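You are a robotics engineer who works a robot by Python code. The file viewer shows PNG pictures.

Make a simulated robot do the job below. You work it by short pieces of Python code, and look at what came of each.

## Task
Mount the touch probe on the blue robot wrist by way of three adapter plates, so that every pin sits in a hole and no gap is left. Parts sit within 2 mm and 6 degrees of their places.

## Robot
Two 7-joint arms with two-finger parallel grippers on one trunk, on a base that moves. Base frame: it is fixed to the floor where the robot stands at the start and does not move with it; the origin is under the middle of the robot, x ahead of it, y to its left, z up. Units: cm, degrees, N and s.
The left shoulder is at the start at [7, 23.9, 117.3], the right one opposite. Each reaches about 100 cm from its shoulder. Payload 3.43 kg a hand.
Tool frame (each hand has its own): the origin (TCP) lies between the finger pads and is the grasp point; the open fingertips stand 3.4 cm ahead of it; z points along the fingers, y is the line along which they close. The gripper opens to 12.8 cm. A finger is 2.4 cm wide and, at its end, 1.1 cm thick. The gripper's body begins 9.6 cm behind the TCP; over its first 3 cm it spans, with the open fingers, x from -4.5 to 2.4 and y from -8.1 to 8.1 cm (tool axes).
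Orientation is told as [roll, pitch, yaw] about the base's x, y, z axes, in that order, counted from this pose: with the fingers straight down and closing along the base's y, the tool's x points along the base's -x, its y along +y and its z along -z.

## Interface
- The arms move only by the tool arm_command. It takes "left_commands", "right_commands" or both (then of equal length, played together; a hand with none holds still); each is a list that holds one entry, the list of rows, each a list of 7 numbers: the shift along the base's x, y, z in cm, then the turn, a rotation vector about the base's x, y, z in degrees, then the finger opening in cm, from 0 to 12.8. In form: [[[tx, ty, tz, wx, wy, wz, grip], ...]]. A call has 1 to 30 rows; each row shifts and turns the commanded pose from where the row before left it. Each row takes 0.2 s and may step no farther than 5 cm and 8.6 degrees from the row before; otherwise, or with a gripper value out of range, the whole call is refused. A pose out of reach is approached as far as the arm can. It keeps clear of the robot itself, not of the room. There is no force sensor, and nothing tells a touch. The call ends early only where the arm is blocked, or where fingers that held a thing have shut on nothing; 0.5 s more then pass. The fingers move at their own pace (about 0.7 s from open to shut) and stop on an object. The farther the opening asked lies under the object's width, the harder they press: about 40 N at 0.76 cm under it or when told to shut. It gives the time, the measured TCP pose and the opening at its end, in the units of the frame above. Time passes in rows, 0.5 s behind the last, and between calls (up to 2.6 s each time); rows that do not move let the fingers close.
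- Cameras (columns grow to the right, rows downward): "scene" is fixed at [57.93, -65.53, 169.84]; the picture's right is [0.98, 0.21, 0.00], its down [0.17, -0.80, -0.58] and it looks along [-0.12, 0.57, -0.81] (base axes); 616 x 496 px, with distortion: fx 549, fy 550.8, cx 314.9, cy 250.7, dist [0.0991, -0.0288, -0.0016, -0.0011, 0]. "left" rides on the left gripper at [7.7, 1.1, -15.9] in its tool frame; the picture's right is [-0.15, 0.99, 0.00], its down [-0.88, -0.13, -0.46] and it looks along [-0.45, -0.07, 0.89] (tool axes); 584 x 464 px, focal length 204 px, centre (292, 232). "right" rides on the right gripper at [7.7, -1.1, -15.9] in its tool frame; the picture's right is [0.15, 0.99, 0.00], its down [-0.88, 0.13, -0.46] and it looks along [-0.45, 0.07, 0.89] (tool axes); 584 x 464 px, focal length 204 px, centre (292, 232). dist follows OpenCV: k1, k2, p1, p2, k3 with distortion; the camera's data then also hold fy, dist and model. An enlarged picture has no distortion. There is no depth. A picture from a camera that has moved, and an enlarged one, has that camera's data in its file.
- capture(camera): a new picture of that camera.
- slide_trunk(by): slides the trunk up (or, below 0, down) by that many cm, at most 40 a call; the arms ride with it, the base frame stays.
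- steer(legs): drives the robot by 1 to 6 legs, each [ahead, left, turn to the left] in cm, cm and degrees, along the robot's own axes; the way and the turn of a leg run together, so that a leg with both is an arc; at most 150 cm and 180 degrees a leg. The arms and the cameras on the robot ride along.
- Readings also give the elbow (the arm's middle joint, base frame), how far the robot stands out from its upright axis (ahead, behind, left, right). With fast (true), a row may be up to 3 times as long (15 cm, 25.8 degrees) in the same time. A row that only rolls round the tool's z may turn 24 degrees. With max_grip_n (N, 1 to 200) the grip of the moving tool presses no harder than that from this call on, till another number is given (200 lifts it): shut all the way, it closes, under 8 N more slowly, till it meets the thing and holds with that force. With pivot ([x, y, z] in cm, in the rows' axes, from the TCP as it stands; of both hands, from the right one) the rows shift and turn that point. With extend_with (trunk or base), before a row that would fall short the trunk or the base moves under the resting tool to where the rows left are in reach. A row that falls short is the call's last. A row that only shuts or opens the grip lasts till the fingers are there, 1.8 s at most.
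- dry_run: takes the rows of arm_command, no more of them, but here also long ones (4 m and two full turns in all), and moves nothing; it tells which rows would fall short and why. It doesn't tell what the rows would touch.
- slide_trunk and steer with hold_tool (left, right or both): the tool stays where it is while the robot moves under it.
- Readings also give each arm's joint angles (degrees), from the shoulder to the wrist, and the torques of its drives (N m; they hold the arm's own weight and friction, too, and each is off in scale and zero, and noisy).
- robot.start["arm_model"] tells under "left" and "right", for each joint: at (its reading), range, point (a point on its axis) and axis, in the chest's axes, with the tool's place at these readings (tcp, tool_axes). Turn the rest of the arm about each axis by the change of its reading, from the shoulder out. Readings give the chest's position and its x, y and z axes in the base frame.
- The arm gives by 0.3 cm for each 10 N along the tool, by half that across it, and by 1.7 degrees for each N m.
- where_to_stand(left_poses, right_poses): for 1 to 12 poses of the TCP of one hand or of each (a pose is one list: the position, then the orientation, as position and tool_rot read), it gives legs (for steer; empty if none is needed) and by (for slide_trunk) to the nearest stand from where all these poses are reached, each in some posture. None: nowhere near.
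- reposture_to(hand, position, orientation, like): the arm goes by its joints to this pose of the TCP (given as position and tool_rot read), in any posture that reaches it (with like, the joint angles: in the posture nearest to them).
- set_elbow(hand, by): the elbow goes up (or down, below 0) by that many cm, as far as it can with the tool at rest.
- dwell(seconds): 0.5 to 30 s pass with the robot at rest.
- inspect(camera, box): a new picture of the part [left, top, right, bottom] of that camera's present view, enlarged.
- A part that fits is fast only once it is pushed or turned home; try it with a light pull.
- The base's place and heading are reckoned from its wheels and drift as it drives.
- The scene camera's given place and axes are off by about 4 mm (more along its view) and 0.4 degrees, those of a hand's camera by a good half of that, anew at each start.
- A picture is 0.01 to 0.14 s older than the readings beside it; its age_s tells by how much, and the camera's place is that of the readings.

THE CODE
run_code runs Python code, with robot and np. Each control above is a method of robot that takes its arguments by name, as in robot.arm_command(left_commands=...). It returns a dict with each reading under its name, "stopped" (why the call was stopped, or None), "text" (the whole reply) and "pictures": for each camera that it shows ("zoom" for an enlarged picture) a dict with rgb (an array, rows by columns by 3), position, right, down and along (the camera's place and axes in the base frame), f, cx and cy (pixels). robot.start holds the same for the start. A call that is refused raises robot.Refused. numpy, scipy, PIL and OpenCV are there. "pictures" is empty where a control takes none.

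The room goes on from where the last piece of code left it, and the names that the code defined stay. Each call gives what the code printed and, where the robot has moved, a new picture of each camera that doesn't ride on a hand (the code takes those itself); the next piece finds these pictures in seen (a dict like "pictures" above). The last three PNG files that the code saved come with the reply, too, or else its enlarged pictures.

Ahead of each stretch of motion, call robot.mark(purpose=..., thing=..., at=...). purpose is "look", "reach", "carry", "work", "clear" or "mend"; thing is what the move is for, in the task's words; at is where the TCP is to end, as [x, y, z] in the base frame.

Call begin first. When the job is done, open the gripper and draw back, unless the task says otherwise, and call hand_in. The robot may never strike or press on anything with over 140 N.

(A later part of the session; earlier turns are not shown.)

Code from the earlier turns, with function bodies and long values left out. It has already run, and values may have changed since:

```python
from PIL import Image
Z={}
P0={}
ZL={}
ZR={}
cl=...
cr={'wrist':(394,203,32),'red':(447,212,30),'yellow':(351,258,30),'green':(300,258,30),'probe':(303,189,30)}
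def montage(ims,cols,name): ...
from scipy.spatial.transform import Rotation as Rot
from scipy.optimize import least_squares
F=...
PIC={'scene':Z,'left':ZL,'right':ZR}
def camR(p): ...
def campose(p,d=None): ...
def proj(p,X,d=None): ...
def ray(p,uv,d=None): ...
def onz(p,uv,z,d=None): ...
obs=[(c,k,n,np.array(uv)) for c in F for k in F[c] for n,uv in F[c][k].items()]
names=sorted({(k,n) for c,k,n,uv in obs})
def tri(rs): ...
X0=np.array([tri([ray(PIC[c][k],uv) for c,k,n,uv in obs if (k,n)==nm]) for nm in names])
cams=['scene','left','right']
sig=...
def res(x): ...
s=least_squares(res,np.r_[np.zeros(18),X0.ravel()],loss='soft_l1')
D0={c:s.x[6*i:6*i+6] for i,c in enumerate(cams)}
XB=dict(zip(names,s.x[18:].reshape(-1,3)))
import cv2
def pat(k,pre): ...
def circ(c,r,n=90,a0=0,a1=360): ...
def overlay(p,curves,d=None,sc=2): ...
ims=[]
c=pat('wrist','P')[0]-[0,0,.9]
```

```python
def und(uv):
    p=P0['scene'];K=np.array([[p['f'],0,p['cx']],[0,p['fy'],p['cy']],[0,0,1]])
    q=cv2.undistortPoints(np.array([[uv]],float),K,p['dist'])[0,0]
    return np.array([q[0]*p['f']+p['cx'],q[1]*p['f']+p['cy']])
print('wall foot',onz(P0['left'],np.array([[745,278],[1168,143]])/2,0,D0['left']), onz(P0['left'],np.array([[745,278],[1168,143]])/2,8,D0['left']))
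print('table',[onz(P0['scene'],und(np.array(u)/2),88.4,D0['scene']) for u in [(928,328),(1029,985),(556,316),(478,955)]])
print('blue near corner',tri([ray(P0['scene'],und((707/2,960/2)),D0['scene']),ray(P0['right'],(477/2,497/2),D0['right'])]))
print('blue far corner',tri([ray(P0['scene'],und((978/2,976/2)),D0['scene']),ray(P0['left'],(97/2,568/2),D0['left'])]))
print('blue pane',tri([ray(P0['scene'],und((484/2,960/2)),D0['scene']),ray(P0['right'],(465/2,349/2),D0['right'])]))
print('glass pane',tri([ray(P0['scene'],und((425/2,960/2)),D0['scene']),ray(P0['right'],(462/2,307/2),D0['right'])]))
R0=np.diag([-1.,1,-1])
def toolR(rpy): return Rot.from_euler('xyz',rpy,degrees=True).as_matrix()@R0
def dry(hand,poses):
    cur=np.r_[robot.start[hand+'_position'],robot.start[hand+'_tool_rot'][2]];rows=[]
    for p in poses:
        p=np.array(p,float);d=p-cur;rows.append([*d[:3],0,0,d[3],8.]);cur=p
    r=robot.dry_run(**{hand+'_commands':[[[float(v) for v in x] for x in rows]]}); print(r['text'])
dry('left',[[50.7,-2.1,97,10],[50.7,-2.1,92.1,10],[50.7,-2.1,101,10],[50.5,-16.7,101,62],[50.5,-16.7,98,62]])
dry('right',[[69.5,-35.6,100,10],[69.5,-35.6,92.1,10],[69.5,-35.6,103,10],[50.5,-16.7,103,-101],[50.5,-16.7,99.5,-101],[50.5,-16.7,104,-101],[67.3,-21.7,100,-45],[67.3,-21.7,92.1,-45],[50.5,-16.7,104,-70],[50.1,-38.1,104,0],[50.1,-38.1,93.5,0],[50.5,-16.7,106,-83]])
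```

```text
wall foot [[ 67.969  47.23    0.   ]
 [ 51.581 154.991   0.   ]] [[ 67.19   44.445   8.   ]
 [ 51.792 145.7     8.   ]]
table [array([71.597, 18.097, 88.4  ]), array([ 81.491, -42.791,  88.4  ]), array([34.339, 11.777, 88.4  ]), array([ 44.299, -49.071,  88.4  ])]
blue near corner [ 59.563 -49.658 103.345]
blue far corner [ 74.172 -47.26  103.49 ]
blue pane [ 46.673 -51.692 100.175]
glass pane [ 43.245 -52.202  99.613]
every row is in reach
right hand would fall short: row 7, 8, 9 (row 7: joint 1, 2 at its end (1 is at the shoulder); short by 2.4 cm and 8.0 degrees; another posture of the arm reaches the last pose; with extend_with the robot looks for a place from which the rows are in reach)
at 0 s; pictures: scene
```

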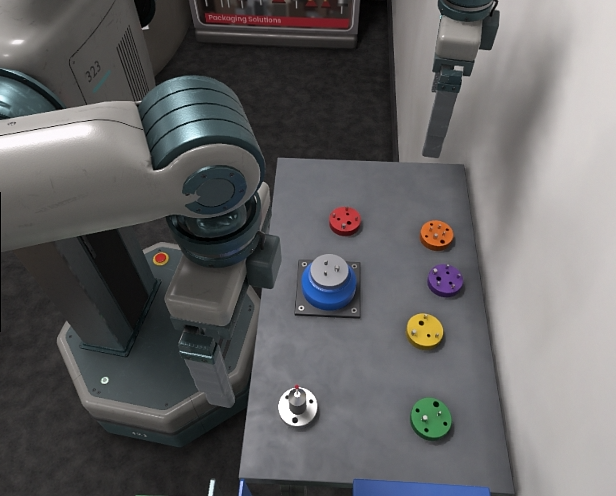

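```python
print('L red + yellow')
dry('left',[[50.7,-2.1,97,0],[50.7,-2.1,92.1,0],[50.7,-2.1,101,0],[50.5,-16.7,101,52],[50.5,-16.7,98,52],[50.5,-16.7,103,52],[52,8,108,40],[67.3,-21.7,100,30],[67.3,-21.7,92.1,30],[67.3,-21.7,104,30],[50.5,-16.7,104,5],[50.5,-16.7,101,5]])
print('R green + probe')
dry('right',[[69.5,-35.6,100,10],[69.5,-35.6,92.1,10],[69.5,-35.6,103,10],[50.5,-16.7,103,-101],[50.5,-16.7,99.5,-101],[50.5,-16.7,104,-101],[50.1,-38.1,104,0],[50.1,-38.1,93.5,0],[50.1,-38.1,106,0],[50.5,-16.7,106,-83],[50.5,-16.7,104,-83]])
for g in (10,-10,-30):
  for y in (-20,-45,-70):
    print('R green, yellow',g,y)
    dry('right',[[69.5,-35.6,100,g],[69.5,-35.6,92.1,g],[69.5,-35.6,103,g],[50.5,-16.7,103,g-111],[50.5,-16.7,99.5,g-111],[50.5,-16.7,104,g-111],[67.3,-21.7,97,y],[67.3,-21.7,92.1,y],[50.5,-16.7,104,y-25],[50.1,-38.1,104,0],[50.1,-38.1,93.5,0],[50.5,-16.7,106,-83]])
```

```text
L red + yellow
left hand would fall short: row 10 (row 10: joint 2 at its end (1 is at the shoulder); short by 2.0 cm and 0.0 degrees; another posture of the arm reaches the last pose; with extend_with the robot looks for a place from which the rows are in reach)
R green + probe
every row is in reach
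R green, yellow 10 -20
right hand would fall short: row 7, 8, 9 (row 7: joint 1, 2 at its end (1 is at the shoulder); short by 3.7 cm and 15.0 degrees; another posture of the arm reaches the last pose; with extend_with the robot looks for a place from which the rows are in reach)
R green, yellow 10 -45
right hand would fall short: row 7, 8, 9 (row 7: joint 1, 2 at its end (1 is at the shoulder); short by 3.7 cm and 11.0 degrees; another posture of the arm reaches the last pose; with extend_with the robot looks for a place from which the rows are in reach)
R green, yellow 10 -70
right hand would fall short: row 7, 8, 9 (row 7: joint 1, 2 at its end (1 is at the shoulder); short by 3.6 cm and 6.0 degrees; another posture of the arm reaches the last pose; with extend_with the robot looks for a place from which the rows are in reach)
R green, yellow -10 -20
right hand would fall short: row 7, 8, 9 (row 7: joint 1, 2 at its end (1 is at the shoulder); short by 3.3 cm and 16.0 degrees; another posture of the arm reaches the last pose; with extend_with the robot looks for a place from which the rows are in reach)
R green, yellow -10 -45
right hand would fall short: row 7, 8, 9 (row 7: joint 1, 2 at its end (1 is at the shoulder); short by 3.6 cm and 14.0 degrees; another posture of the arm reaches the last pose; with extend_with the robot looks for a place from which the rows are in reach)
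R green, yellow -10 -70
right hand would fall short: row 7, 8, 9 (row 7: joint 1, 2 at its end (1 is at the shoulder); short by 3.9 cm and 10.0 degrees; another posture of the arm reaches the last pose; with extend_with the robot looks for a place from which the rows are in reach)
R green, yellow -30 -20
right hand would fall short: row 7, 8, 9 (row 7: joint 1, 2 at its end (1 is at the shoulder); short by 3.5 cm and 21.0 degrees; another posture of the arm reaches the last pose; with extend_with the robot looks for a place from which the rows are in reach)
R green, yellow -30 -45
right hand would fall short: row 7, 8, 9 (row 7: joint 1, 2 at its end (1 is at the shoulder); short by 3.3 cm and 16.0 degrees; another posture of the arm reaches the last pose; with extend_with the robot looks for a place from which the rows are in reach)
R green, yellow -30 -70
right hand would fall short: row 7, 8, 9 (row 7: joint 1, 2 at its end (1 is at the shoulder); short by 3.8 cm and 14.0 degrees; another posture of the arm reaches the last pose; with extend_with the robot looks for a place from which the rows are in reach)
at 0 s; pictures: scene
```

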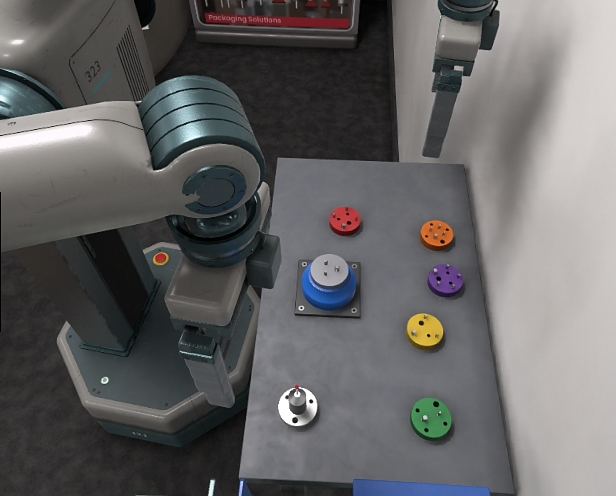

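```python
for yy in (0,25,50,80):
  for e in (0,0.5,1.0):
    print(yy,e,end=' ')
    dry('left',[[50.7,-2.1,97,10],[50.7,-2.1,92.1,10],[50.7,-2.1,101,10],[50.5,-16.7,101,62],[50.5,-16.7,98,62],[50.5,-16.7,103,62],[56,6,108,40],[67.3+e,-21.7-e,97,yy],[67.3+e,-21.7-e,92.1,yy],[67.3,-21.7,95,yy],[62,-20,103,yy-8],[50.5,-16.7,104,yy-25],[50.5,-16.7,101,yy-25]])
AM=robot.start['arm_model']
def fk(hand,q):
    m=AM[hand];T=np.eye(4);pts=[]
    for i in range(7):
        a=np.array(m['axis'][i]);a/=np.linalg.norm(a);p=np.array(m['point'][i])
        pts.append((T@np.r_[p,1])[:3])
        R=Rot.from_rotvec(a*np.radians(q[i]-m['at'][i])).as_matrix();S=np.eye(4);S[:3,:3]=R;S[:3,3]=p-R@p;T=T@S
    return (T@np.r_[m['tcp'],1])[:3],T[:3,:3]@np.array(m['tool_axes']).T,np.array(pts)
q=np.array(AM['left']['at'])
for j4 in (2,10,20,30,40):
    q[3]=j4;_,_,pts=fk('left',q);print(j4,np.linalg.norm(pts[5]-pts[1]))
print(np.linalg.norm(np.array([67.3,-21.7,92.1+23.6])-[7,24,117.3]))
```

```text
0 0 every row is in reach
0 0.5 left hand would fall short: row 8, 9 (row 8: joint 2 at its end (1 is at the shoulder); short by 0.5 cm and 1.0 degrees; another posture of the arm reaches the last pose; with extend_with the robot looks for a place from which the rows are in reach)
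0 1.0 left hand would fall short: row 8, 9 (row 8: joint 2 at its end (1 is at the shoulder); short by 1.2 cm and 1.0 degrees; another posture of the arm reaches the last pose; with extend_with the robot looks for a place from which the rows are in reach)
25 0 every row is in reach
25 0.5 left hand would fall short: row 8, 9 (row 8: joint 2 at its end (1 is at the shoulder); short by 0.5 cm and 0.0 degrees; another posture of the arm reaches the last pose; with extend_with the robot looks for a place from which the rows are in reach)
25 1.0 left hand would fall short: row 8, 9 (row 8: joint 2 at its end (1 is at the shoulder); short by 1.2 cm and 1.0 degrees; another posture of the arm reaches the last pose; with extend_with the robot looks for a place from which the rows are in reach)
50 0 every row is in reach
50 0.5 left hand would fall short: row 8, 9 (row 8: joint 2 at its end (1 is at the shoulder); short by 0.5 cm and 0.0 degrees; another posture of the arm reaches the last pose; with extend_with the robot looks for a place from which the rows are in reach)
50 1.0 left hand would fall short: row 8, 9 (row 8: joint 2 at its end (1 is at the shoulder); short by 1.2 cm and 0.0 degrees; another posture of the arm reaches the last pose; with extend_with the robot looks for a place from which the rows are in reach)
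80 0 every row is in reach
80 0.5 left hand would fall short: row 8, 9 (row 8: joint 2 at its end (1 is at the shoulder); short by 0.5 cm and 1.0 degrees; another posture of the arm reaches the last pose; with extend_with the robot looks for a place from which the rows are in reach)
80 1.0 left hand would fall short: row 8, 9 (row 8: joint 2 at its end (1 is at the shoulder); short by 1.2 cm and 1.0 degrees; another posture of the arm reaches the last pose; with extend_with the robot looks for a place from which the rows are in reach)
2 76.6021425873877
10 76.78214615306972
20 76.48865621803158
30 75.62144967979039
40 74.18742061872052
75.67786994888269
at 0 s; pictures: scene
```

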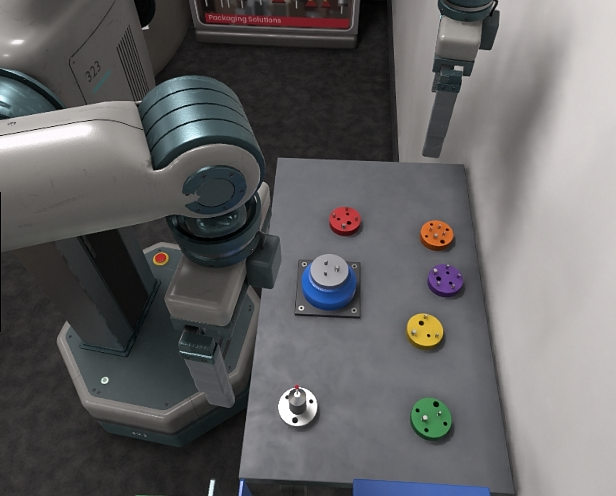

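```python
def dry2(hand,poses,st=None):
    st=st or robot.start
    cp=np.array(st[hand+'_position']);cR=toolR(st[hand+'_tool_rot']);rows=[]
    for p in poses:
        R=toolR(p[3:6]);rows.append([*(np.array(p[:3])-cp),*np.degrees(Rot.from_matrix(R@cR.T).as_rotvec()),8.]);cp=np.array(p[:3],float);cR=R
    r=robot.dry_run(**{hand+'_commands':[[[float(v) for v in x] for x in rows]]}); print(r['text'])
for yy in (-30,-15,0):
  for e in (0,1.0):
    print(yy,e,end=' ')
    dry2('left',[[50.7,-2.1,97,0,0,35],[50.7,-2.1,92.1,0,0,35],[50.7,-2.1,101,0,0,35],[50.5,-16.7,101,0,0,87],[50.5,-16.7,98,0,0,87],[50.5,-16.7,103,0,0,87],[54,7,106,0,0,20],[67.3+e,-21.7-e,99,0,-8,yy],[67.3+e,-21.7-e,92.1,0,-8,yy],[67.3,-21.7,98,0,-8,yy],[62,-20,103,0,-8,yy-8],[50.5,-16.7,104,0,-8,yy-25],[50.5,-16.7,101,0,-8,yy-25]])
FT={}
ims=[]
for cam,pts in (('left',[(225,222),(364,202)]),('right',[(220,200),(361,222)])):
    for j,(x,y) in enumerate(pts):
        p=robot.inspect(camera=cam,box=[x-30,y-30,x+30,y+30])['pictures']['zoom'];FT[cam,j]=p
        R=toolR(robot.start[cam+'_tool_rot']);t=np.array(robot.start[cam+'_position'])
        sg=-1 if j==0 else 1
        C=np.array([[xx,sg*6.4,3.4] for xx in np.linspace(-1.2,1.2,13)]+[[1.2,sg*yy,3.4] for yy in np.linspace(6.4,7.5,6)]+[[1.2,sg*6.4,zz] for zz in np.linspace(0,3.4,18)])@R.T+t
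        ims.append(overlay(p,[C],D0[cam],sc=1))
montage(ims,2,'ft.png')
```

```text
-30 0 every row is in reach
-30 1.0 every row is in reach
-15 0 every row is in reach
-15 1.0 every row is in reach
0 0 every row is in reach
0 1.0 every row is in reach
at 0 s; pictures: scene, ft.png
```

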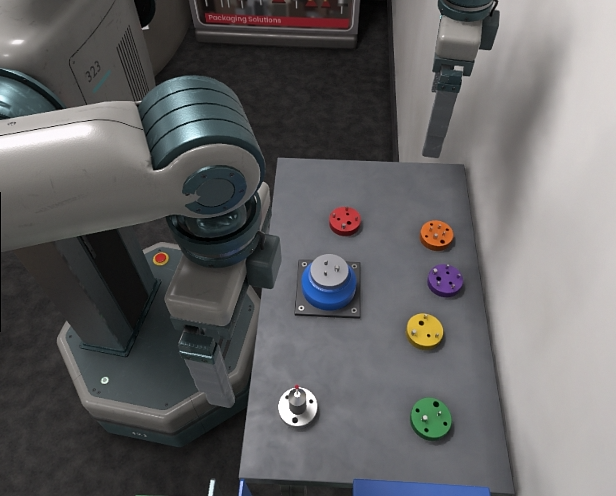

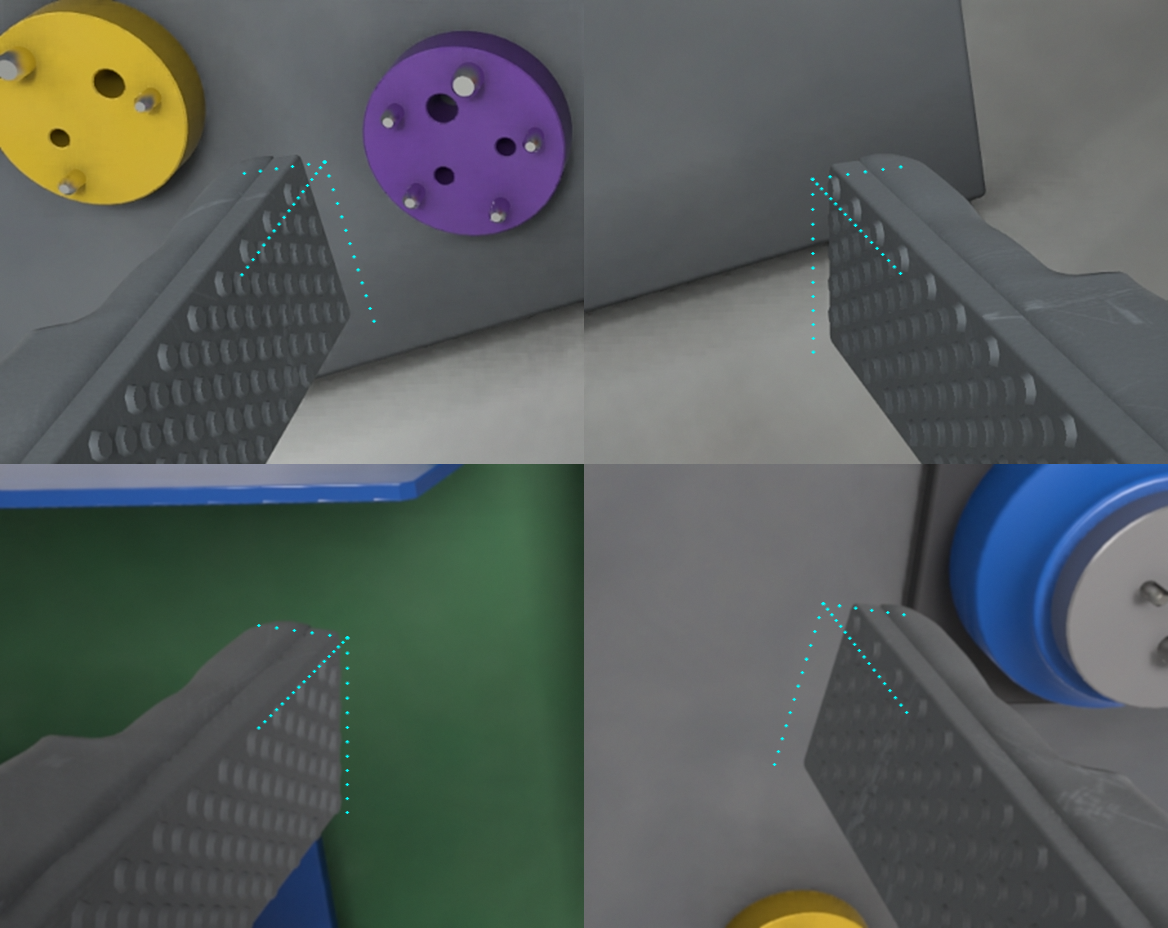

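```python
from scipy.interpolate import PchipInterpolator
CMD={h:dict(p=np.array(robot.start[h+'_position'],float),R=toolR(robot.start[h+'_tool_rot']),g=12.8) for h in('left','right')}
ST=robot.start
def plan(hand,wps,n=None,vmax=4.0,wmax=8.0):
    c=CMD[hand]
    K=[np.r_[c['p'],0,0,0,c['g']]]
    for w in wps:
        R=w[1] if np.ndim(w[1])==2 else toolR(w[1])
        K.append(np.r_[w[0],np.degrees(Rot.from_matrix(R@c['R'].T).as_rotvec()),w[2]])
    K=np.array(K,float);d=np.diff(K,axis=0)
    L=np.maximum(np.maximum(np.linalg.norm(d[:,:3],axis=1)/vmax,np.linalg.norm(d[:,3:6],axis=1)/wmax),1e-3)
    s=np.r_[0,np.cumsum(L)];f=PchipInterpolator(s/s[-1],K,axis=0)
    N=n or max(1,int(np.ceil(s[-1])))
    while True:
        k=np.arange(N);v=np.minimum(1,np.minimum(k+1,N-k)/3.);u=np.r_[0,np.cumsum(v)]/v.sum()
        Q=f(u);Rs=Rot.from_rotvec(np.radians(Q[:,3:6]))
        rows=np.c_[np.diff(Q[:,:3],axis=0),np.degrees((Rs[1:]*Rs[:-1].inv()).as_rotvec()),np.clip(Q[1:,6],0,12.8)]
        if n or (np.linalg.norm(rows[:,:3],axis=1).max()<=vmax*1.1 and np.linalg.norm(rows[:,3:6],axis=1).max()<=min(8.5,wmax*1.06)): break
        N+=1
    return rows,dict(p=Q[-1,:3],R=Rs[-1].as_matrix()@c['R'],g=float(Q[-1,6])),Q
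def go(left=None,right=None,dry=False,vmax=4.0,wmax=8.0,n=None,**kw):
    global ST
    W={h:w for h,w in(('left',left),('right',right)) if w}
    N=n or max(len(plan(h,w,None,vmax,wmax)[0]) for h,w in W.items())
    PL={h:plan(h,w,N,vmax,wmax) for h,w in W.items()}
    a={h+'_commands':[PL[h][0].tolist()] for h in PL}
    if dry:
        print(N,robot.dry_run(**a)['text']);return PL
    r=robot.arm_command(**a,**kw);ST=r
    for h in PL:
        CMD[h]=PL[h][1]
        print(h,'rows',N,'cmd',CMD[h]['p'],Rot.from_matrix(CMD[h]['R']@R0).as_euler('xyz',degrees=True),'got',r[h+'_position'],r[h+'_tool_rot'],r[h+'_finger_gap'],'\n  q',r[h+'_joint angles'],'tq',r[h+'_joint torques'])
    print('t',r['time_s'],'stopped',r['stopped'],'chest',r['chest position'],r['robot x, y, heading'])
    return r
def zoom(cam,X,rad,d=None):
    p=robot.capture(camera=cam)['pictures'][cam]
    d=D0[cam] if d is None else d
    if cam=='scene':
        R,t=campose(p,d);q=(np.asarray(X)-t)@R
        K=np.array([[p['f'],0,p['cx']],[0,p['fy'],p['cy']],[0,0,1]])
        u=cv2.projectPoints(q[None].astype(float),np.zeros(3),np.zeros(3),K,p['dist'])[0][0,0]
    else:
        u=proj(p,X,d);R,t=campose(p,d);q=(np.asarray(X)-t)@R
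    h=p['f']*rad/q[2];H,Wd=p['rgb'].shape[:2]
    b=[int(max(0,u[0]-h)),int(max(0,u[1]-h)),int(min(Wd,u[0]+h)),int(min(H,u[1]+h))]
    z=robot.inspect(camera=cam,box=b)['pictures']['zoom'];z['cam']=cam
    return z
robot.mark(purpose='reach',thing='red adapter plate',at=[50.71,-2.1,92.1])
r=go(left=[([51.5,-2.0,102],[0,0,33],8.6),([50.71,-2.1,96.5],[0,0,35],8.0)])
print(r['text'])
V1={'red':zoom('left',[50.71,-2.1,90],5.5),'wrist':zoom('left',[50.5,-16.7,92.5],8),'scene':zoom('scene',[50.71,-2.1,92],7)}
for k,p in V1.items(): Image.fromarray(p['rgb']).save(f'v1_{k}.png')
```

```text
left rows 9 cmd [50.71 -2.1  96.5 ] [ 0.  0. 35.] got [50.61, -1.98, 96.65] [0.3, 0.1, 34.7] 8.0 
  q [99.3, 14.8, -96.0, 108.7, -82.6, 83.8, -52.3] tq [26.04, 0.62, 10.32, 0.92, -0.28, -0.13, 0.1]
t 3.1 stopped None chest [0.33, -0.06, 117.27] [0.17, -0.1, 0.1]
time_s: 3.1
left_position: [50.61, -1.98, 96.65]
left_tool_rot: [0.3, 0.1, 34.7]
left_finger_gap: 8.0
left_joint angles: [99.3, 14.8, -96.0, 108.7, -82.6, 83.8, -52.3]
left_joint torques: [26.04, 0.62, 10.32, 0.92, -0.28, -0.13, 0.1]
left_elbow: [48.82, 31.72, 123.5]
right_position: [45.7, -41.73, 120.21]
right_tool_rot: [0.1, 0.1, 0.0]
right_finger_gap: 12.82
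right_joint angles: [-11.1, 127.7, 26.3, 109.8, -51.5, 87.5, -148.4]
right_joint torques: [11.79, 15.05, 8.11, -5.93, 0.04, -0.04, 0.05]
right_elbow: [15.31, -56.82, 143.43]
left joints allow a turn about the tool's z of: [120.0, -260.0]
trunk travel left (down, up): [-65.3, 28.7]
robot x, y, heading: [0.17, -0.1, 0.1]
stands out: [57.6, 29.9, 37.7, 66.0]
chest position: [0.33, -0.06, 117.27]
chest axes: [[1.0, 0.0, -0.0035], [0.0, 1.0, 0.0015], [0.0035, -0.0015, 1.0]]
at 3 s; pictures: scene, v1_red.png, v1_wrist.png, v1_scene.png
```

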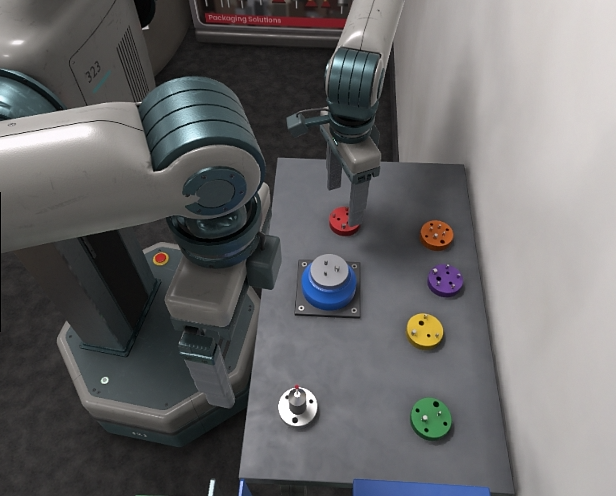

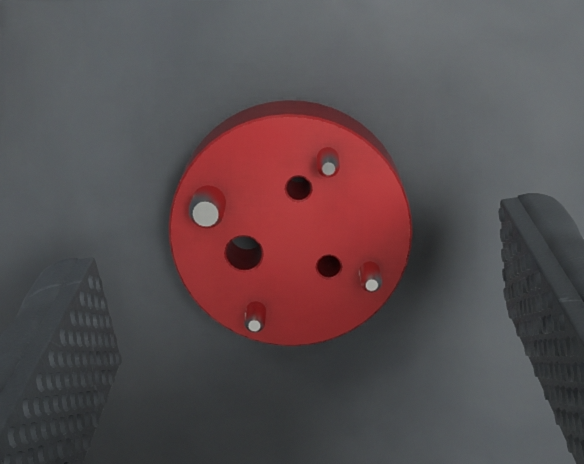

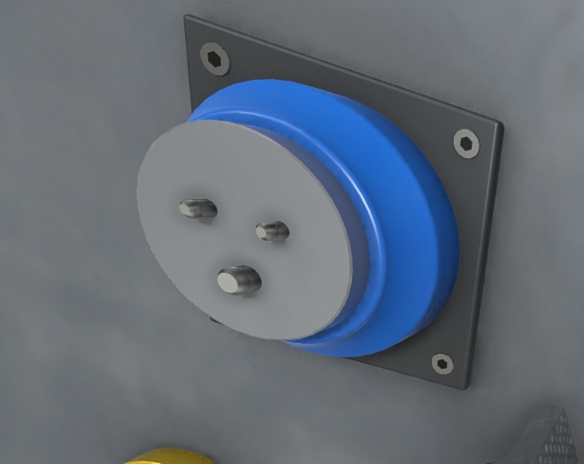

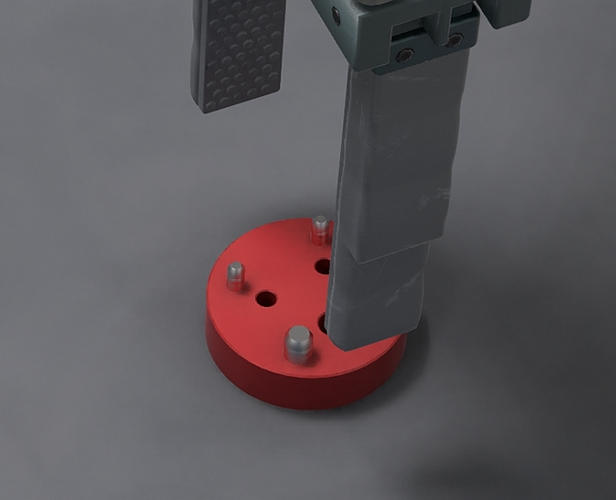

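```python
def ring(n,r,a0,z): return {i:np.array([r*np.cos(np.radians(a0+360*i/n)),r*np.sin(np.radians(a0+360*i/n)),z]) for i in range(n)}
PH=0.9
def mk(H=None,P=None):
    m={}
    if H: m.update({f'H{i}':v for i,v in ring(H[0],H[1],0,0).items()})
    if P: m.update({f'P{i}':v for i,v in ring(P[0],P[1],P[2],PH).items()})
    return m
MOD={'wrist':mk(None,(3,1.2,0)),'red':mk((3,1.2),(4,2.1,-45)),'green':mk((4,2.1),(2,1.2,135)),'yellow':mk((2,1.2),(3,2.1,90)),'probe':mk((3,2.1)),'orange':mk((4,2.1),(4,1.2,-45))}
MOD['probe']['ball']=np.array([0,0,7.5])
for n_,(sx,sy) in dict(A=(-1,-1),B=(-1,1),C=(1,1),D=(1,-1)).items(): MOD['wrist'][n_]=np.array([4.4*sx,4.4*sy,-5.2])
def poseR(x): return Rot.from_rotvec(np.radians([x[4],x[5],0]) if len(x)>4 else [0,0,0]).as_matrix()@Rot.from_euler('z',x[3],degrees=True).as_matrix()
def place(x,pts): return np.asarray(pts)@poseR(x).T+np.asarray(x[:3])
POSE={'wrist':[50.515,-16.694,94.52,9.17],'red':[50.71,-2.105,90.04,-43.07],'green':[69.485,-35.62,90.0,75.45],'yellow':[67.32,-21.69,90,124.6],'probe':[50.104,-38.11,89.57,-88.1],'orange':[67.59,-1.82,90.02,-56.6]}
def pnp(k,views,x0,tilt=False):
    def rs(x): return np.concatenate([(proj(p,place(x,[MOD[k][n] for n in f]),D0[p['cam']])-np.array(list(f.values()))).ravel() for p,f in views])
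    s=least_squares(rs,list(x0[:4])+([0,0] if tilt else []));return s.x,np.sqrt(np.mean(s.fun**2))
for c in PIC:
    for k in PIC[c]: PIC[c][k]['cam']=c
f_red={'H0':(243.5,252.5),'H1':(329,265.5),'H2':(299,187.5),'P0':(205.5,213.5),'P1':(254.3,325.5),'P2':(372,285),'P3':(328.7,168.5)}
f_wr={'A':(215,59),'B':(466.5,143.5),'C':(442.5,364),'P0':(227,282),'P1':(262,232),'P2':(184.5,208.5)}
print(pnp('red',[(V1['red'],f_red)],POSE['red']),pnp('wrist',[(V1['wrist'],f_wr)],POSE['wrist']))
OBS=[(k,PIC[c][k],F[c][k]) for c in F for k in F[c]]+[('red',V1['red'],f_red),('wrist',V1['wrist'],f_wr)]
def BA(OBS):
    ks=sorted({o[0] for o in OBS})
    sts=sorted({(o[1]['cam'],tuple(np.round(o[1]['position'],0))) for o in OBS if o[1]['cam']!='scene'})
    def un(x):
        return {c:x[6*i:6*i+6] for i,c in enumerate(cams)},{k:x[18+4*i:22+4*i] for i,k in enumerate(ks)},x[18+4*len(ks):-4].reshape(-1,6),x[-4:]
    def rs(x):
        D,Pz,E,g=un(x);r=[]
        for k,p,f in OBS:
            m=MOD[k.split('@')[0]]
            pts=np.array([m[n]*([1+g[2],1+g[2],1] if n in 'ABCD' else 1)+[0,0,g[0] if n[0]=='P' else g[1] if n in 'ABCD' else g[3] if n=='ball' else 0] for n in f])
            d=D[p['cam']]+(0 if p['cam']=='scene' else E[sts.index((p['cam'],tuple(np.round(p['position'],0))))])
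            r.append(((proj(p,place(Pz[k],pts),d)-np.array(list(f.values())))/0.7).ravel())
        return np.concatenate(r+[D[c]/sig[c] for c in cams]+[(E/[.04,.04,.04,.06,.06,.06]).ravel(),g/.2])
    x0=np.r_[np.concatenate([D0[c] for c in cams]),np.concatenate([POSE[k][:4] for k in ks]),np.zeros(6*len(sts)+4)]
    s=least_squares(rs,x0,loss='soft_l1',f_scale=2);D,Pz,E,g=un(s.x)
    print('rms',np.sqrt(np.mean(s.fun**2)),'g',g);print(D);print(E)
    for k in ks: print(k,Pz[k])
    return D,Pz
D1,P1=BA(OBS)
R=toolR(ST['left_tool_rot']);t=np.array(ST['left_position'])
def fingers(gap,R,t): return [np.array([[xx,sg*gap/2,3.4] for xx in np.linspace(-1.2,1.2,13)]+[[1.2,sg*yy,3.4] for yy in np.linspace(gap/2,gap/2+1.1,6)]+[[1.2,sg*gap/2,zz] for zz in np.linspace(0,3.4,18)]+[[xx,sg*(gap/2+1.1),3.4] for xx in np.linspace(-1.2,1.2,13)])@R.T+t for sg in(-1,1)]
montage([overlay(V1['scene'],fingers(8,R,t),D1['scene'],1),overlay(V1['red'],fingers(8,R,t),D1['left'],1)],2,'ov.png')
```

```text
(array([ 50.755,  -2.158,  90.088, -43.287]), np.float64(0.4170739978478985)) (array([ 50.552, -16.774,  94.597,   8.99 ]), np.float64(1.0745326312004246))
rms 0.7579249199008937 g [-0.019 -0.095 -0.003  0.02 ]
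{'scene': array([ 0.114,  0.007,  0.155, -0.316,  0.39 , -0.103]), 'left': array([ 0.04 , -0.178, -0.038, -0.042, -0.233, -0.102]), 'right': array([0.016, 0.228, 0.036, 0.109, 0.112, 0.174])}
[[ 0.008 -0.005 -0.012  0.033 -0.003 -0.029]
 [-0.005 -0.003  0.011 -0.039 -0.022  0.016]
 [ 0.001  0.011  0.001  0.013  0.013  0.02 ]]
green [ 69.5   -35.617  90.055  75.462]
orange [ 67.603  -1.877  90.054 -56.742]
probe [ 50.149 -38.114  89.639 -88.055]
red [ 50.751  -2.164  90.074 -43.124]
wrist [ 50.556 -16.758  94.645   9.281]
yellow [ 67.335 -21.717  90.038 124.58 ]
at 3 s; pictures: ov.png
```

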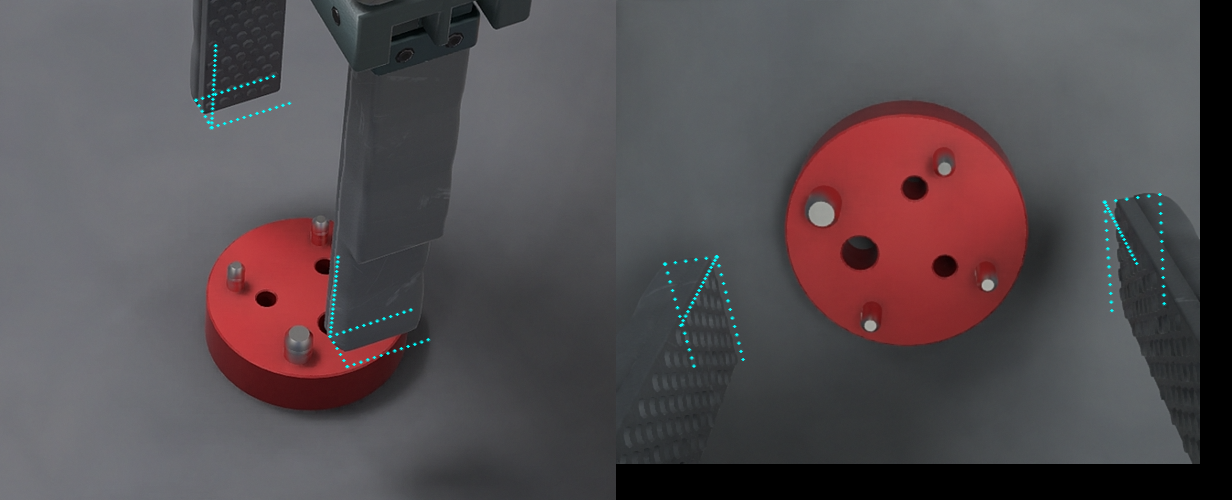

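View /workdir/runs/start0/ov.png

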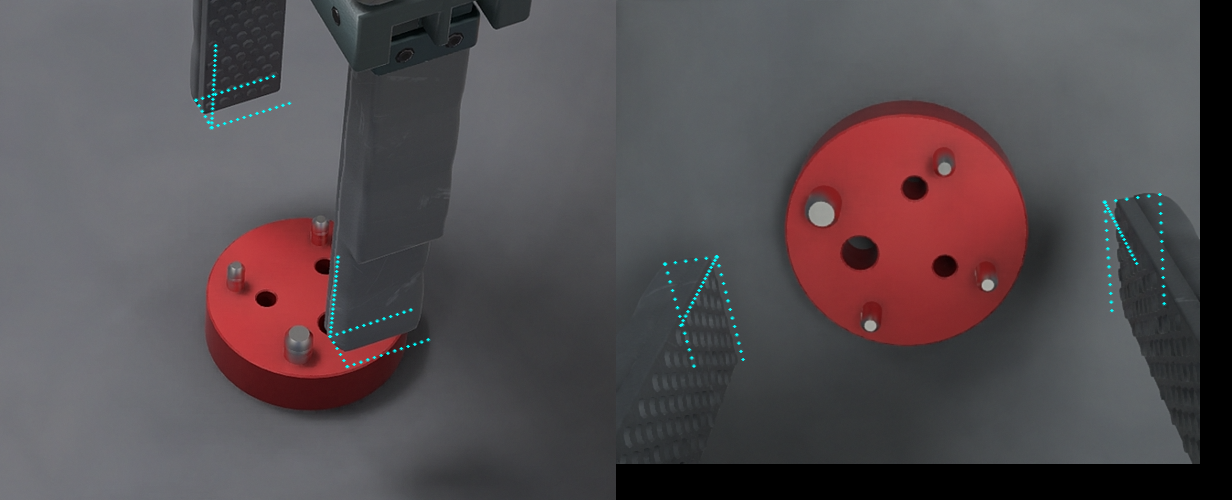

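```python
D0=D1
for k in P1: POSE[k]=list(P1[k])
for n_ in 'ABCD': MOD['wrist'][n_]=MOD['wrist'][n_]*[.997,.997,1]+[0,0,-.095]
HE={}
for h in('left','right'):
    Rt=toolR(robot.start[h+'_tool_rot']);HE[h]=(Rt.T@camR(P0[h]),Rt.T@(P0[h]['position']-np.array(robot.start[h+'_position'])))
def tcp_of(p):
    Rh,th=HE[p['cam']];Rt=camR(p)@Rh.T;return p['position']-Rt@th,Rt
def rpy(R): return Rot.from_matrix(R@R0).as_euler('xyz',degrees=True)
t,R=tcp_of(V1['wrist']);print(t,rpy(R))
off=t-CMD['left']['p'];print(off)
tg=np.array([50.75,-2.16,92.08])-0.5*off
go(left=[(tg,[0,0,35],7.6)],vmax=1.6)
go(left=[(tg,[0,0,35],4.8)],n=1)
V2={'red':zoom('left',[50.71,-2.1,90],4.2),'scene':zoom('scene',[50.71,-2.1,90],5.5)}
t,R=tcp_of(V2['red']);print(t,rpy(R))
for k,p in V2.items(): Image.fromarray(p['rgb']).save(f'v2_{k}.png')
```

```text
[50.653 -1.805 96.649] [ 0.036  0.102 34.569]
[-0.057  0.295  0.149]
left rows 4 cmd [50.778 -2.308 92.005] [ 0.  0. 35.] got [50.46, -2.19, 92.19] [0.1, -0.5, 35.1] 7.7 
  q [95.7, 14.2, -98.7, 109.1, -87.6, 81.6, -50.6] tq [25.77, -0.64, 9.34, 1.91, -0.57, -0.44, 0.21]
t 4.4 stopped None chest [0.33, -0.07, 117.28] [0.17, -0.1, 0.1]
left rows 1 cmd [50.778 -2.308 92.005] [ 0.  0. 35.] got [50.44, -2.21, 92.18] [0.2, -0.5, 35.1] 4.78 
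  q [95.7, 14.2, -98.7, 109.0, -87.5, 81.6, -50.6] tq [26.32, -0.13, 9.84, 1.04, -0.35, -0.19, 0.13]
t 5.0 stopped None chest [0.33, -0.07, 117.27] [0.17, -0.1, 0.1]
[50.566 -2.187 92.101] [ 0.078 -0.286 35.032]
at 5 s; pictures: scene, v2_red.png, v2_scene.png
```

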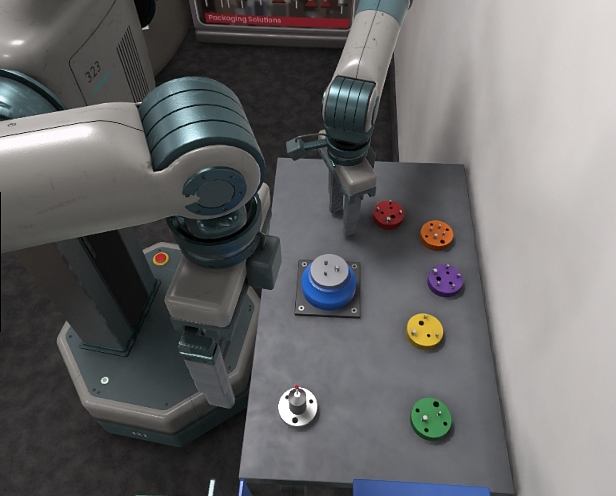

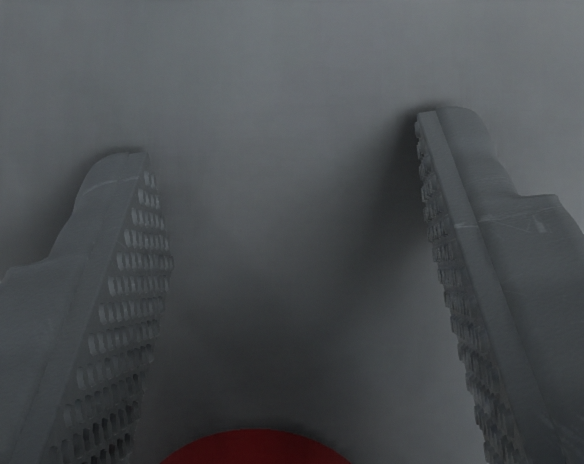

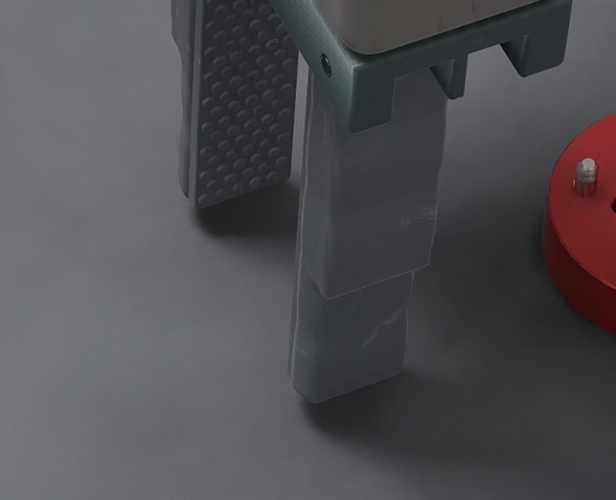

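```python
X=onz(P0['scene'],und((388.5,212)),90.05,D0['scene']);print(X)
V3={'scene':zoom('scene',X,4.5),'left':zoom('left',X,5),'right':zoom('right',[53,-1.5,90],8)}
full=robot.capture(camera='left')['pictures']['left']
montage([V3['scene']['rgb'],V3['left']['rgb'],V3['right']['rgb'],full['rgb']],2,'v3.png')
t,R=tcp_of(V3['left']);print(t,rpy(R))
a=zoom('scene',t+R@[0,2.4,2.2],3);b=zoom('left',t+R@[0,2.4,1.5],3);c=zoom('left',t+R@[0,-2.4,1.5],3);d_=zoom('right',t+R@[0,0,0],6)
montage([a['rgb'],d_['rgb'],c['rgb'],b['rgb']],2,'v3b.png')
```

```text
[58.408  1.088 90.05 ]
[50.566 -2.187 92.101] [ 0.078 -0.286 35.032]
at 5 s; pictures: v3.png, v3b.png
```

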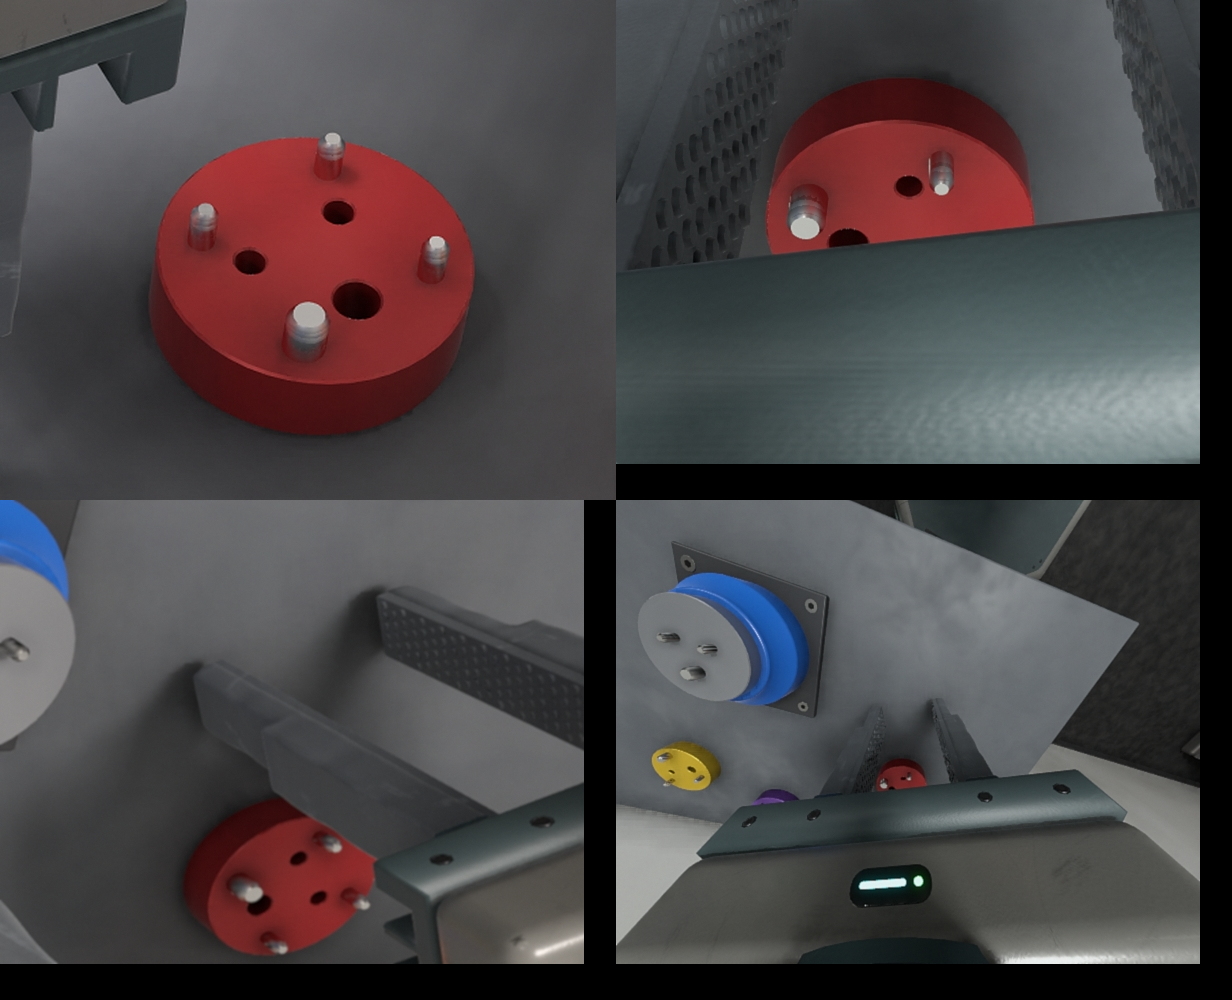

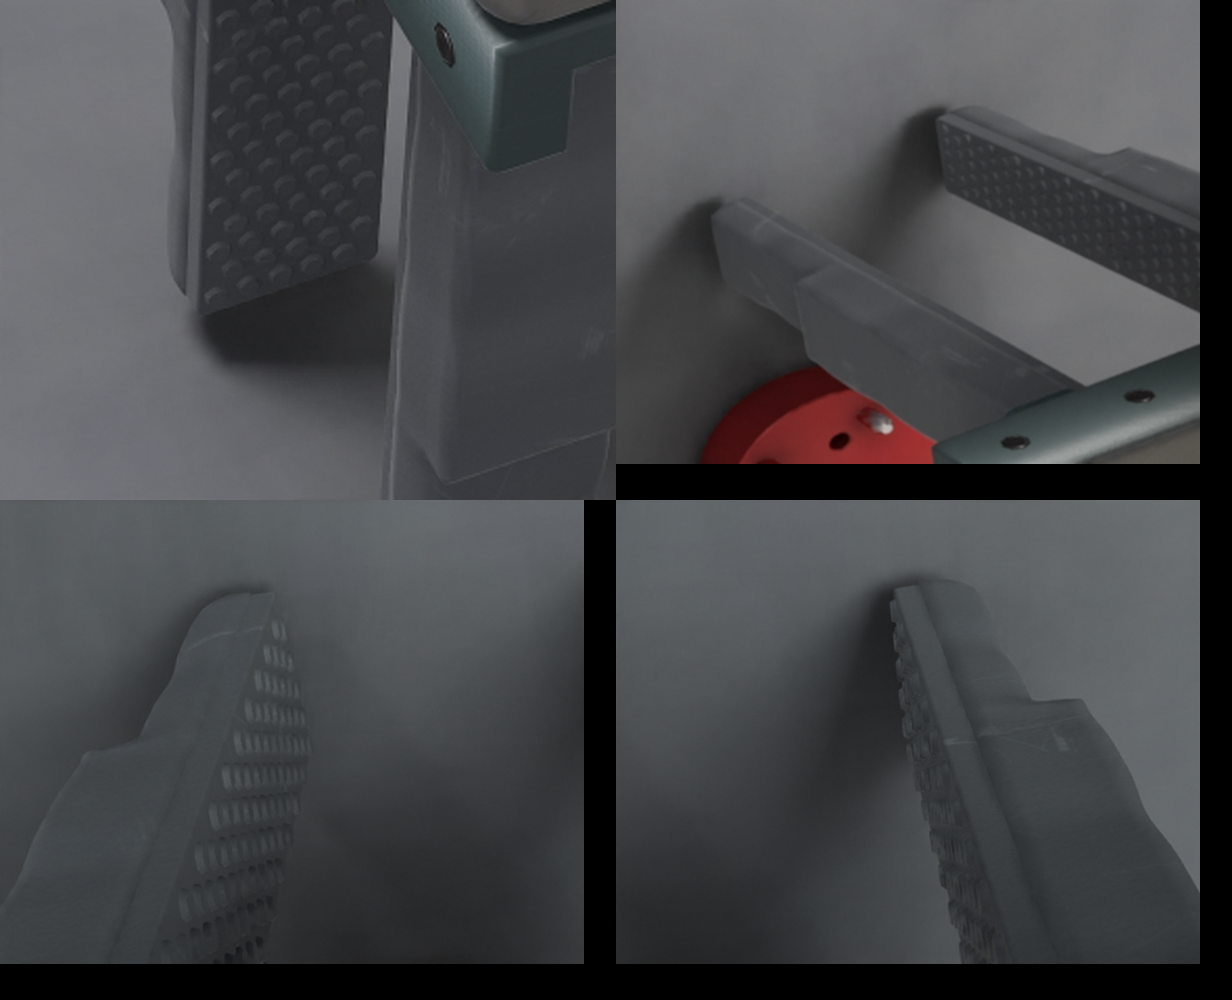

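```python
c1=tri([ray(a,(203,315),D0['scene']),ray(b,(281,88),D0['left']),ray(d_,(323,122),D0['right'])])
c1b=tri([ray(a,(203,315),D0['scene']),ray(b,(281,88),D0['left'])])
print(c1,c1b,R.T@(c1-t),R.T@(c1b-t))
c2=onz(a,(378,257),c1b[2],D0['scene']);print(c2,R.T@(c2-t))
for uv in [(146,151),(173,262),(418,113)]:
    print(R.T@(onz(V2['red'],uv,c1b[2],D0['left'])-t))
fs={'H0':(357,301),'H1':(338.5,212.5),'H2':(249.5,261.5),'P0':(309,314.5),'P1':(437,243.5),'P2':(333,139),'P3':(206,210)}
fl={'H2':(293,186),'P0':(188.5,228),'P3':(325.5,188.5)}
print(pnp('red',[(V3['scene'],fs),(V3['left'],fl)],[58.4,1.1,90.05,-45]))
print(pnp('red',[(V3['scene'],fs)],[58.4,1.1,90.05,-45]))
```

```text
[47.927 -1.086 89.69 ] [47.901 -1.015 89.434] [1.541 2.414 2.407] [1.523 2.487 2.663]
[49.842  0.377 89.434] [-0.865  2.511  2.675]
[ 1.612 -2.48   2.656]
[-0.655 -2.432  2.668]
[1.608 2.453 2.663]
(array([ 58.435,   0.892,  90.149, -43.007]), np.float64(2.8135494210765195))
(array([ 58.455,   1.216,  89.823, -43.412]), np.float64(0.4441759318283857))
at 5 s; pictures: none, as the robot has not moved
```

```python
def ncam(p,uv): return np.array([(uv[0]-p['cx'])/p['f'],(uv[1]-p['cy'])/p['f']])
tipobs=[(FT['left',0],(297,156),12.78,-1,0),(FT['left',0],(347,319),12.78,-1,1),(FT['left',1],(247,165),12.78,1,0),(FT['left',1],(247,338),12.78,1,1),
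 (V1['red'],(93,258),8.0,-1,0),(V1['red'],(120,363),8.0,-1,1),(V1['red'],(501,200),8.0,1,0),
 (V2['red'],(146,151),4.78,-1,0),(V2['red'],(171,264),4.78,-1,1),(V2['red'],(418,113),4.78,1,0),(b,(281,88),4.78,1,0),(c,(272,93),4.78,-1,0)]
Rh,th=HE['left'];d=D0['left'];th2=th+Rh@d[:3];Rh2=Rh@Rot.from_rotvec(np.radians(d[3:])).as_matrix()
for RR,tt in((Rh,th),(Rh2,th2)):
    def rs(x):
        r=[]
        for p,uv,g,sg,j in tipobs:
            q=(np.array([x[j],x[2]+sg*(g/2+x[3]),x[4]])-tt)@RR
            r.append((q[:2]/q[2]-ncam(p,uv))*p['f'])
        return np.concatenate(r)
    s=least_squares(rs,[1.2,-1.2,0,0.1,3.4]);print(s.x,s.fun.round(1))
V3['wrist']=zoom('left',[50.5,-16.7,92.5],8);V3['yellow']=zoom('left',POSE['yellow'][:3],5)
V3['swrist']=zoom('scene',[50.5,-16.7,92.5],7.5)
Image.fromarray(V3['wrist']['rgb']).save('a1.png');Image.fromarray(V3['yellow']['rgb']).save('a2.png')
```

```text
[ 1.319 -1.041 -0.008  0.135  2.943] [-0.5 -0.8  0.5 -2.7  0.1  0.1 -0.2  2.4 -1.1 -0.3 -1.3 -2.   1.3 -0.2 -0.5  1.  -0.5  2.   1.1  0.4 -1.1  0.8  1.8 -0.9]
[ 1.487 -0.874 -0.035  0.135  2.98 ] [-0.3 -1.4  0.7 -3.4  0.4  0.7  0.2  3.3 -1.2 -0.5 -1.4 -2.2  1.2  0.  -0.7  0.9 -0.7  1.9  0.9  0.6 -1.4  1.1  1.5 -1.1]
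at 5 s; pictures: a1.png, a2.png
```

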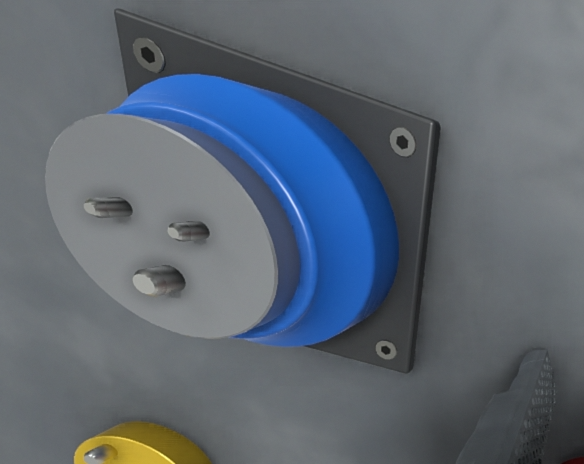

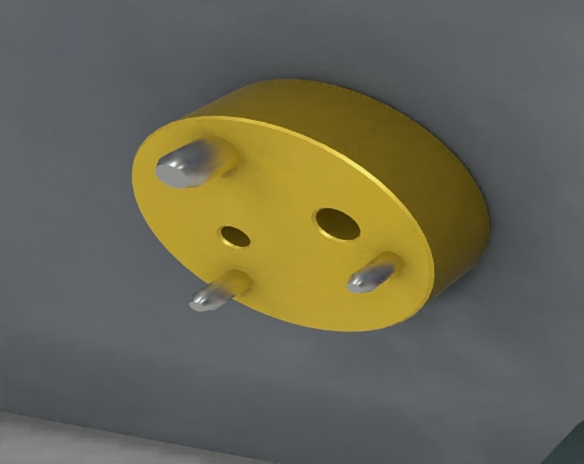

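```python
f_wr3={'A':(148.5,55),'B':(402.5,141.5),'C':(386,350),'P0':(143,283),'P1':(176.5,232),'P2':(90.5,208)}
f_y3={'H0':(337.5,224),'H1':(235.3,236.5),'P0':(173,175.5),'P1':(197,305),'P2':(356,286)}
POSE['red@2']=[58.43,1.0,90.07,-43.3]
OBS+=[('wrist',V3['wrist'],f_wr3),('yellow',V3['yellow'],f_y3),('red@2',V3['scene'],fs),('red@2',V3['left'],fl)]
def stkey(p): return (p['cam'],tuple(np.round(p['position'],2)))
TIP=[('left',p,uv,g,sg,j,p) for p,uv,g,sg,j in tipobs]
for k_ in FT: FT[k_]['cam']=k_[0]
TIP+=[('right',FT['right',0],(340,173),12.82,-1,0,FT['right',0]),('right',FT['right',0],(340,341),12.82,-1,1,FT['right',0]),('right',FT['right',1],(270,141),12.82,1,0,FT['right',1]),('right',FT['right',1],(220,300),12.82,1,1,FT['right',1])]
TIP+=[('left',a,(203,315),4.78,1,0,b),('left',a,(378,257),4.78,1,1,b),('left',d_,(323,122),4.78,1,0,b),('left',d_,(329,189),4.78,1,1,b),('left',V1['scene'],(203.5,114),8.0,1,0,V1['red']),('left',V1['scene'],(279.5,90),8.0,1,1,V1['red'])]
def BA2(OBS,TIP,show=True):
    ks=sorted({o[0] for o in OBS});SP={stkey(o[1]):o[1] for o in OBS if o[1]['cam']!='scene'};SP.update({stkey(t_[6]):t_[6] for t_ in TIP});sts=list(SP)
    T0={s_:tcp_of(SP[s_]) for s_ in sts};Rs0=camR(P0['scene'])
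    def un(x): return {c:x[6*i:6*i+6] for i,c in enumerate(cams)},{k:x[18+4*i:22+4*i] for i,k in enumerate(ks)},x[18+4*len(ks):-8].reshape(-1,6),x[-8:]
    def rs(x):
        D,Pz,E,g=un(x);r=[];TT={};CC={}
        for s_,e in zip(sts,E):
            t_,R_=T0[s_];t_=t_+e[:3];R_=Rot.from_rotvec(np.radians(e[3:])).as_matrix()@R_;TT[s_]=(t_,R_)
            Rh,th=HE[s_[0]];d=D[s_[0]];CC[s_]=(R_@Rh@Rot.from_rotvec(np.radians(d[3:])).as_matrix(),t_+R_@(th+Rh@d[:3]))
        CS=campose(P0['scene'],D['scene'])
        def pj(p,X):
            R_,t_=CS if p['cam']=='scene' else CC[stkey(p)];q=(X-t_)@R_
            return p['f']*q[...,:2]/q[...,2:]+[p['cx'],p['cy']]
        for k,p,f in OBS:
            m=MOD[k.split('@')[0]]
            pts=np.array([m[n]*([1+g[2],1+g[2],1] if n in 'ABCD' else 1)+[0,0,g[0] if n[0]=='P' else g[1] if n in 'ABCD' else g[3] if n=='ball' else 0] for n in f])
            r.append(((pj(p,place(Pz[k],pts))-np.array(list(f.values())))/0.7).ravel())
        for h,p,uv,gap,sg,j,ps in TIP:
            t_,R_=TT[stkey(ps)];r.append((pj(p,t_+R_@[g[4]+(1.2+g[5])*(1-2*j),sg*(gap/2+.13+g[6]),3.3+g[7]])-uv)/1.6)
        zs=np.array([Pz[k][2] for k in ks if k in('red','red@2','green','yellow','orange')])
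        return np.concatenate(r+[D[c]/sig[c] for c in cams]+[(E/[.07,.07,.07,.15,.15,.15]).ravel(),g/[.2,.2,.2,.2,.05,.1,.1,.2],(zs-zs.mean())/.01])
    x0=np.r_[np.concatenate([D0[c] for c in cams]),np.concatenate([POSE[k][:4] for k in ks]),np.zeros(6*len(sts)+8)]
    s=least_squares(rs,x0,loss='soft_l1',f_scale=2);D,Pz,E,g=un(s.x)
    print('rms',np.sqrt(np.mean(s.fun**2)),'g',g);print(D)
    for s_,e in zip(sts,E): print(s_[0],T0[s_][0],e)
    for k in ks: print(k,Pz[k])
    return D,Pz,g
D1,P1,G1=BA2(OBS,TIP)
```

```text
Traceback (most recent call last):
  File "code16", line 38, in <module>
    D1,P1,G1=BA2(OBS,TIP)
             ~~~^^^^^^^^^
  File "code16", line 33, in BA2
    s=least_squares(rs,x0,loss='soft_l1',f_scale=2);D,Pz,E,g=un(s.x)
  File "code16", line 29, in rs
    t_,R_=TT[stkey(ps)];r.append((pj(p,t_+R_@[g[4]+(1.2+g[5])*(1-2*j),sg*(gap/2+.13+g[6]),3.3+g[7]])-uv)/1.6)
                                  ~~^^^^^^^^^^^^^^^^^^^^^^^^^^^^^^^^^^^^^^^^^^^^^^^^^^^^^^^^^^^^^^^^
  File "code16", line 22, in pj
    R_,t_=CS if p['cam']=='scene' else CC[stkey(p)];q=(X-t_)@R_
                                       ~~^^^^^^^^^^
KeyError: ('right', (np.float64(38.14), np.float64(-42.72), np.float64(136.19)))
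at 5 s; pictures: none, as the robot has not moved
```

```python
print(tcp_of(d_)[0],rpy(tcp_of(d_)[1]),ST['right_position'],ST['right_tool_rot'],ST['right_joint angles'])
VR3={k:zoom('right',np.array(POSE[k][:3])-[0,0,2.5*(k=='wrist')],7.5 if k=='wrist' else 6) for k in('wrist','green','probe','yellow')}
montage([VR3[k]['rgb'] for k in VR3],2,'a1.png')
```

```text
[ 45.868 -41.641 120.162] [ 0.212  0.251 -0.015] [45.7, -41.74, 120.21] [0.1, 0.1, 0.0] [-11.1, 127.7, 26.3, 109.8, -51.5, 87.5, -148.4]
at 5 s; pictures: a1.png
```

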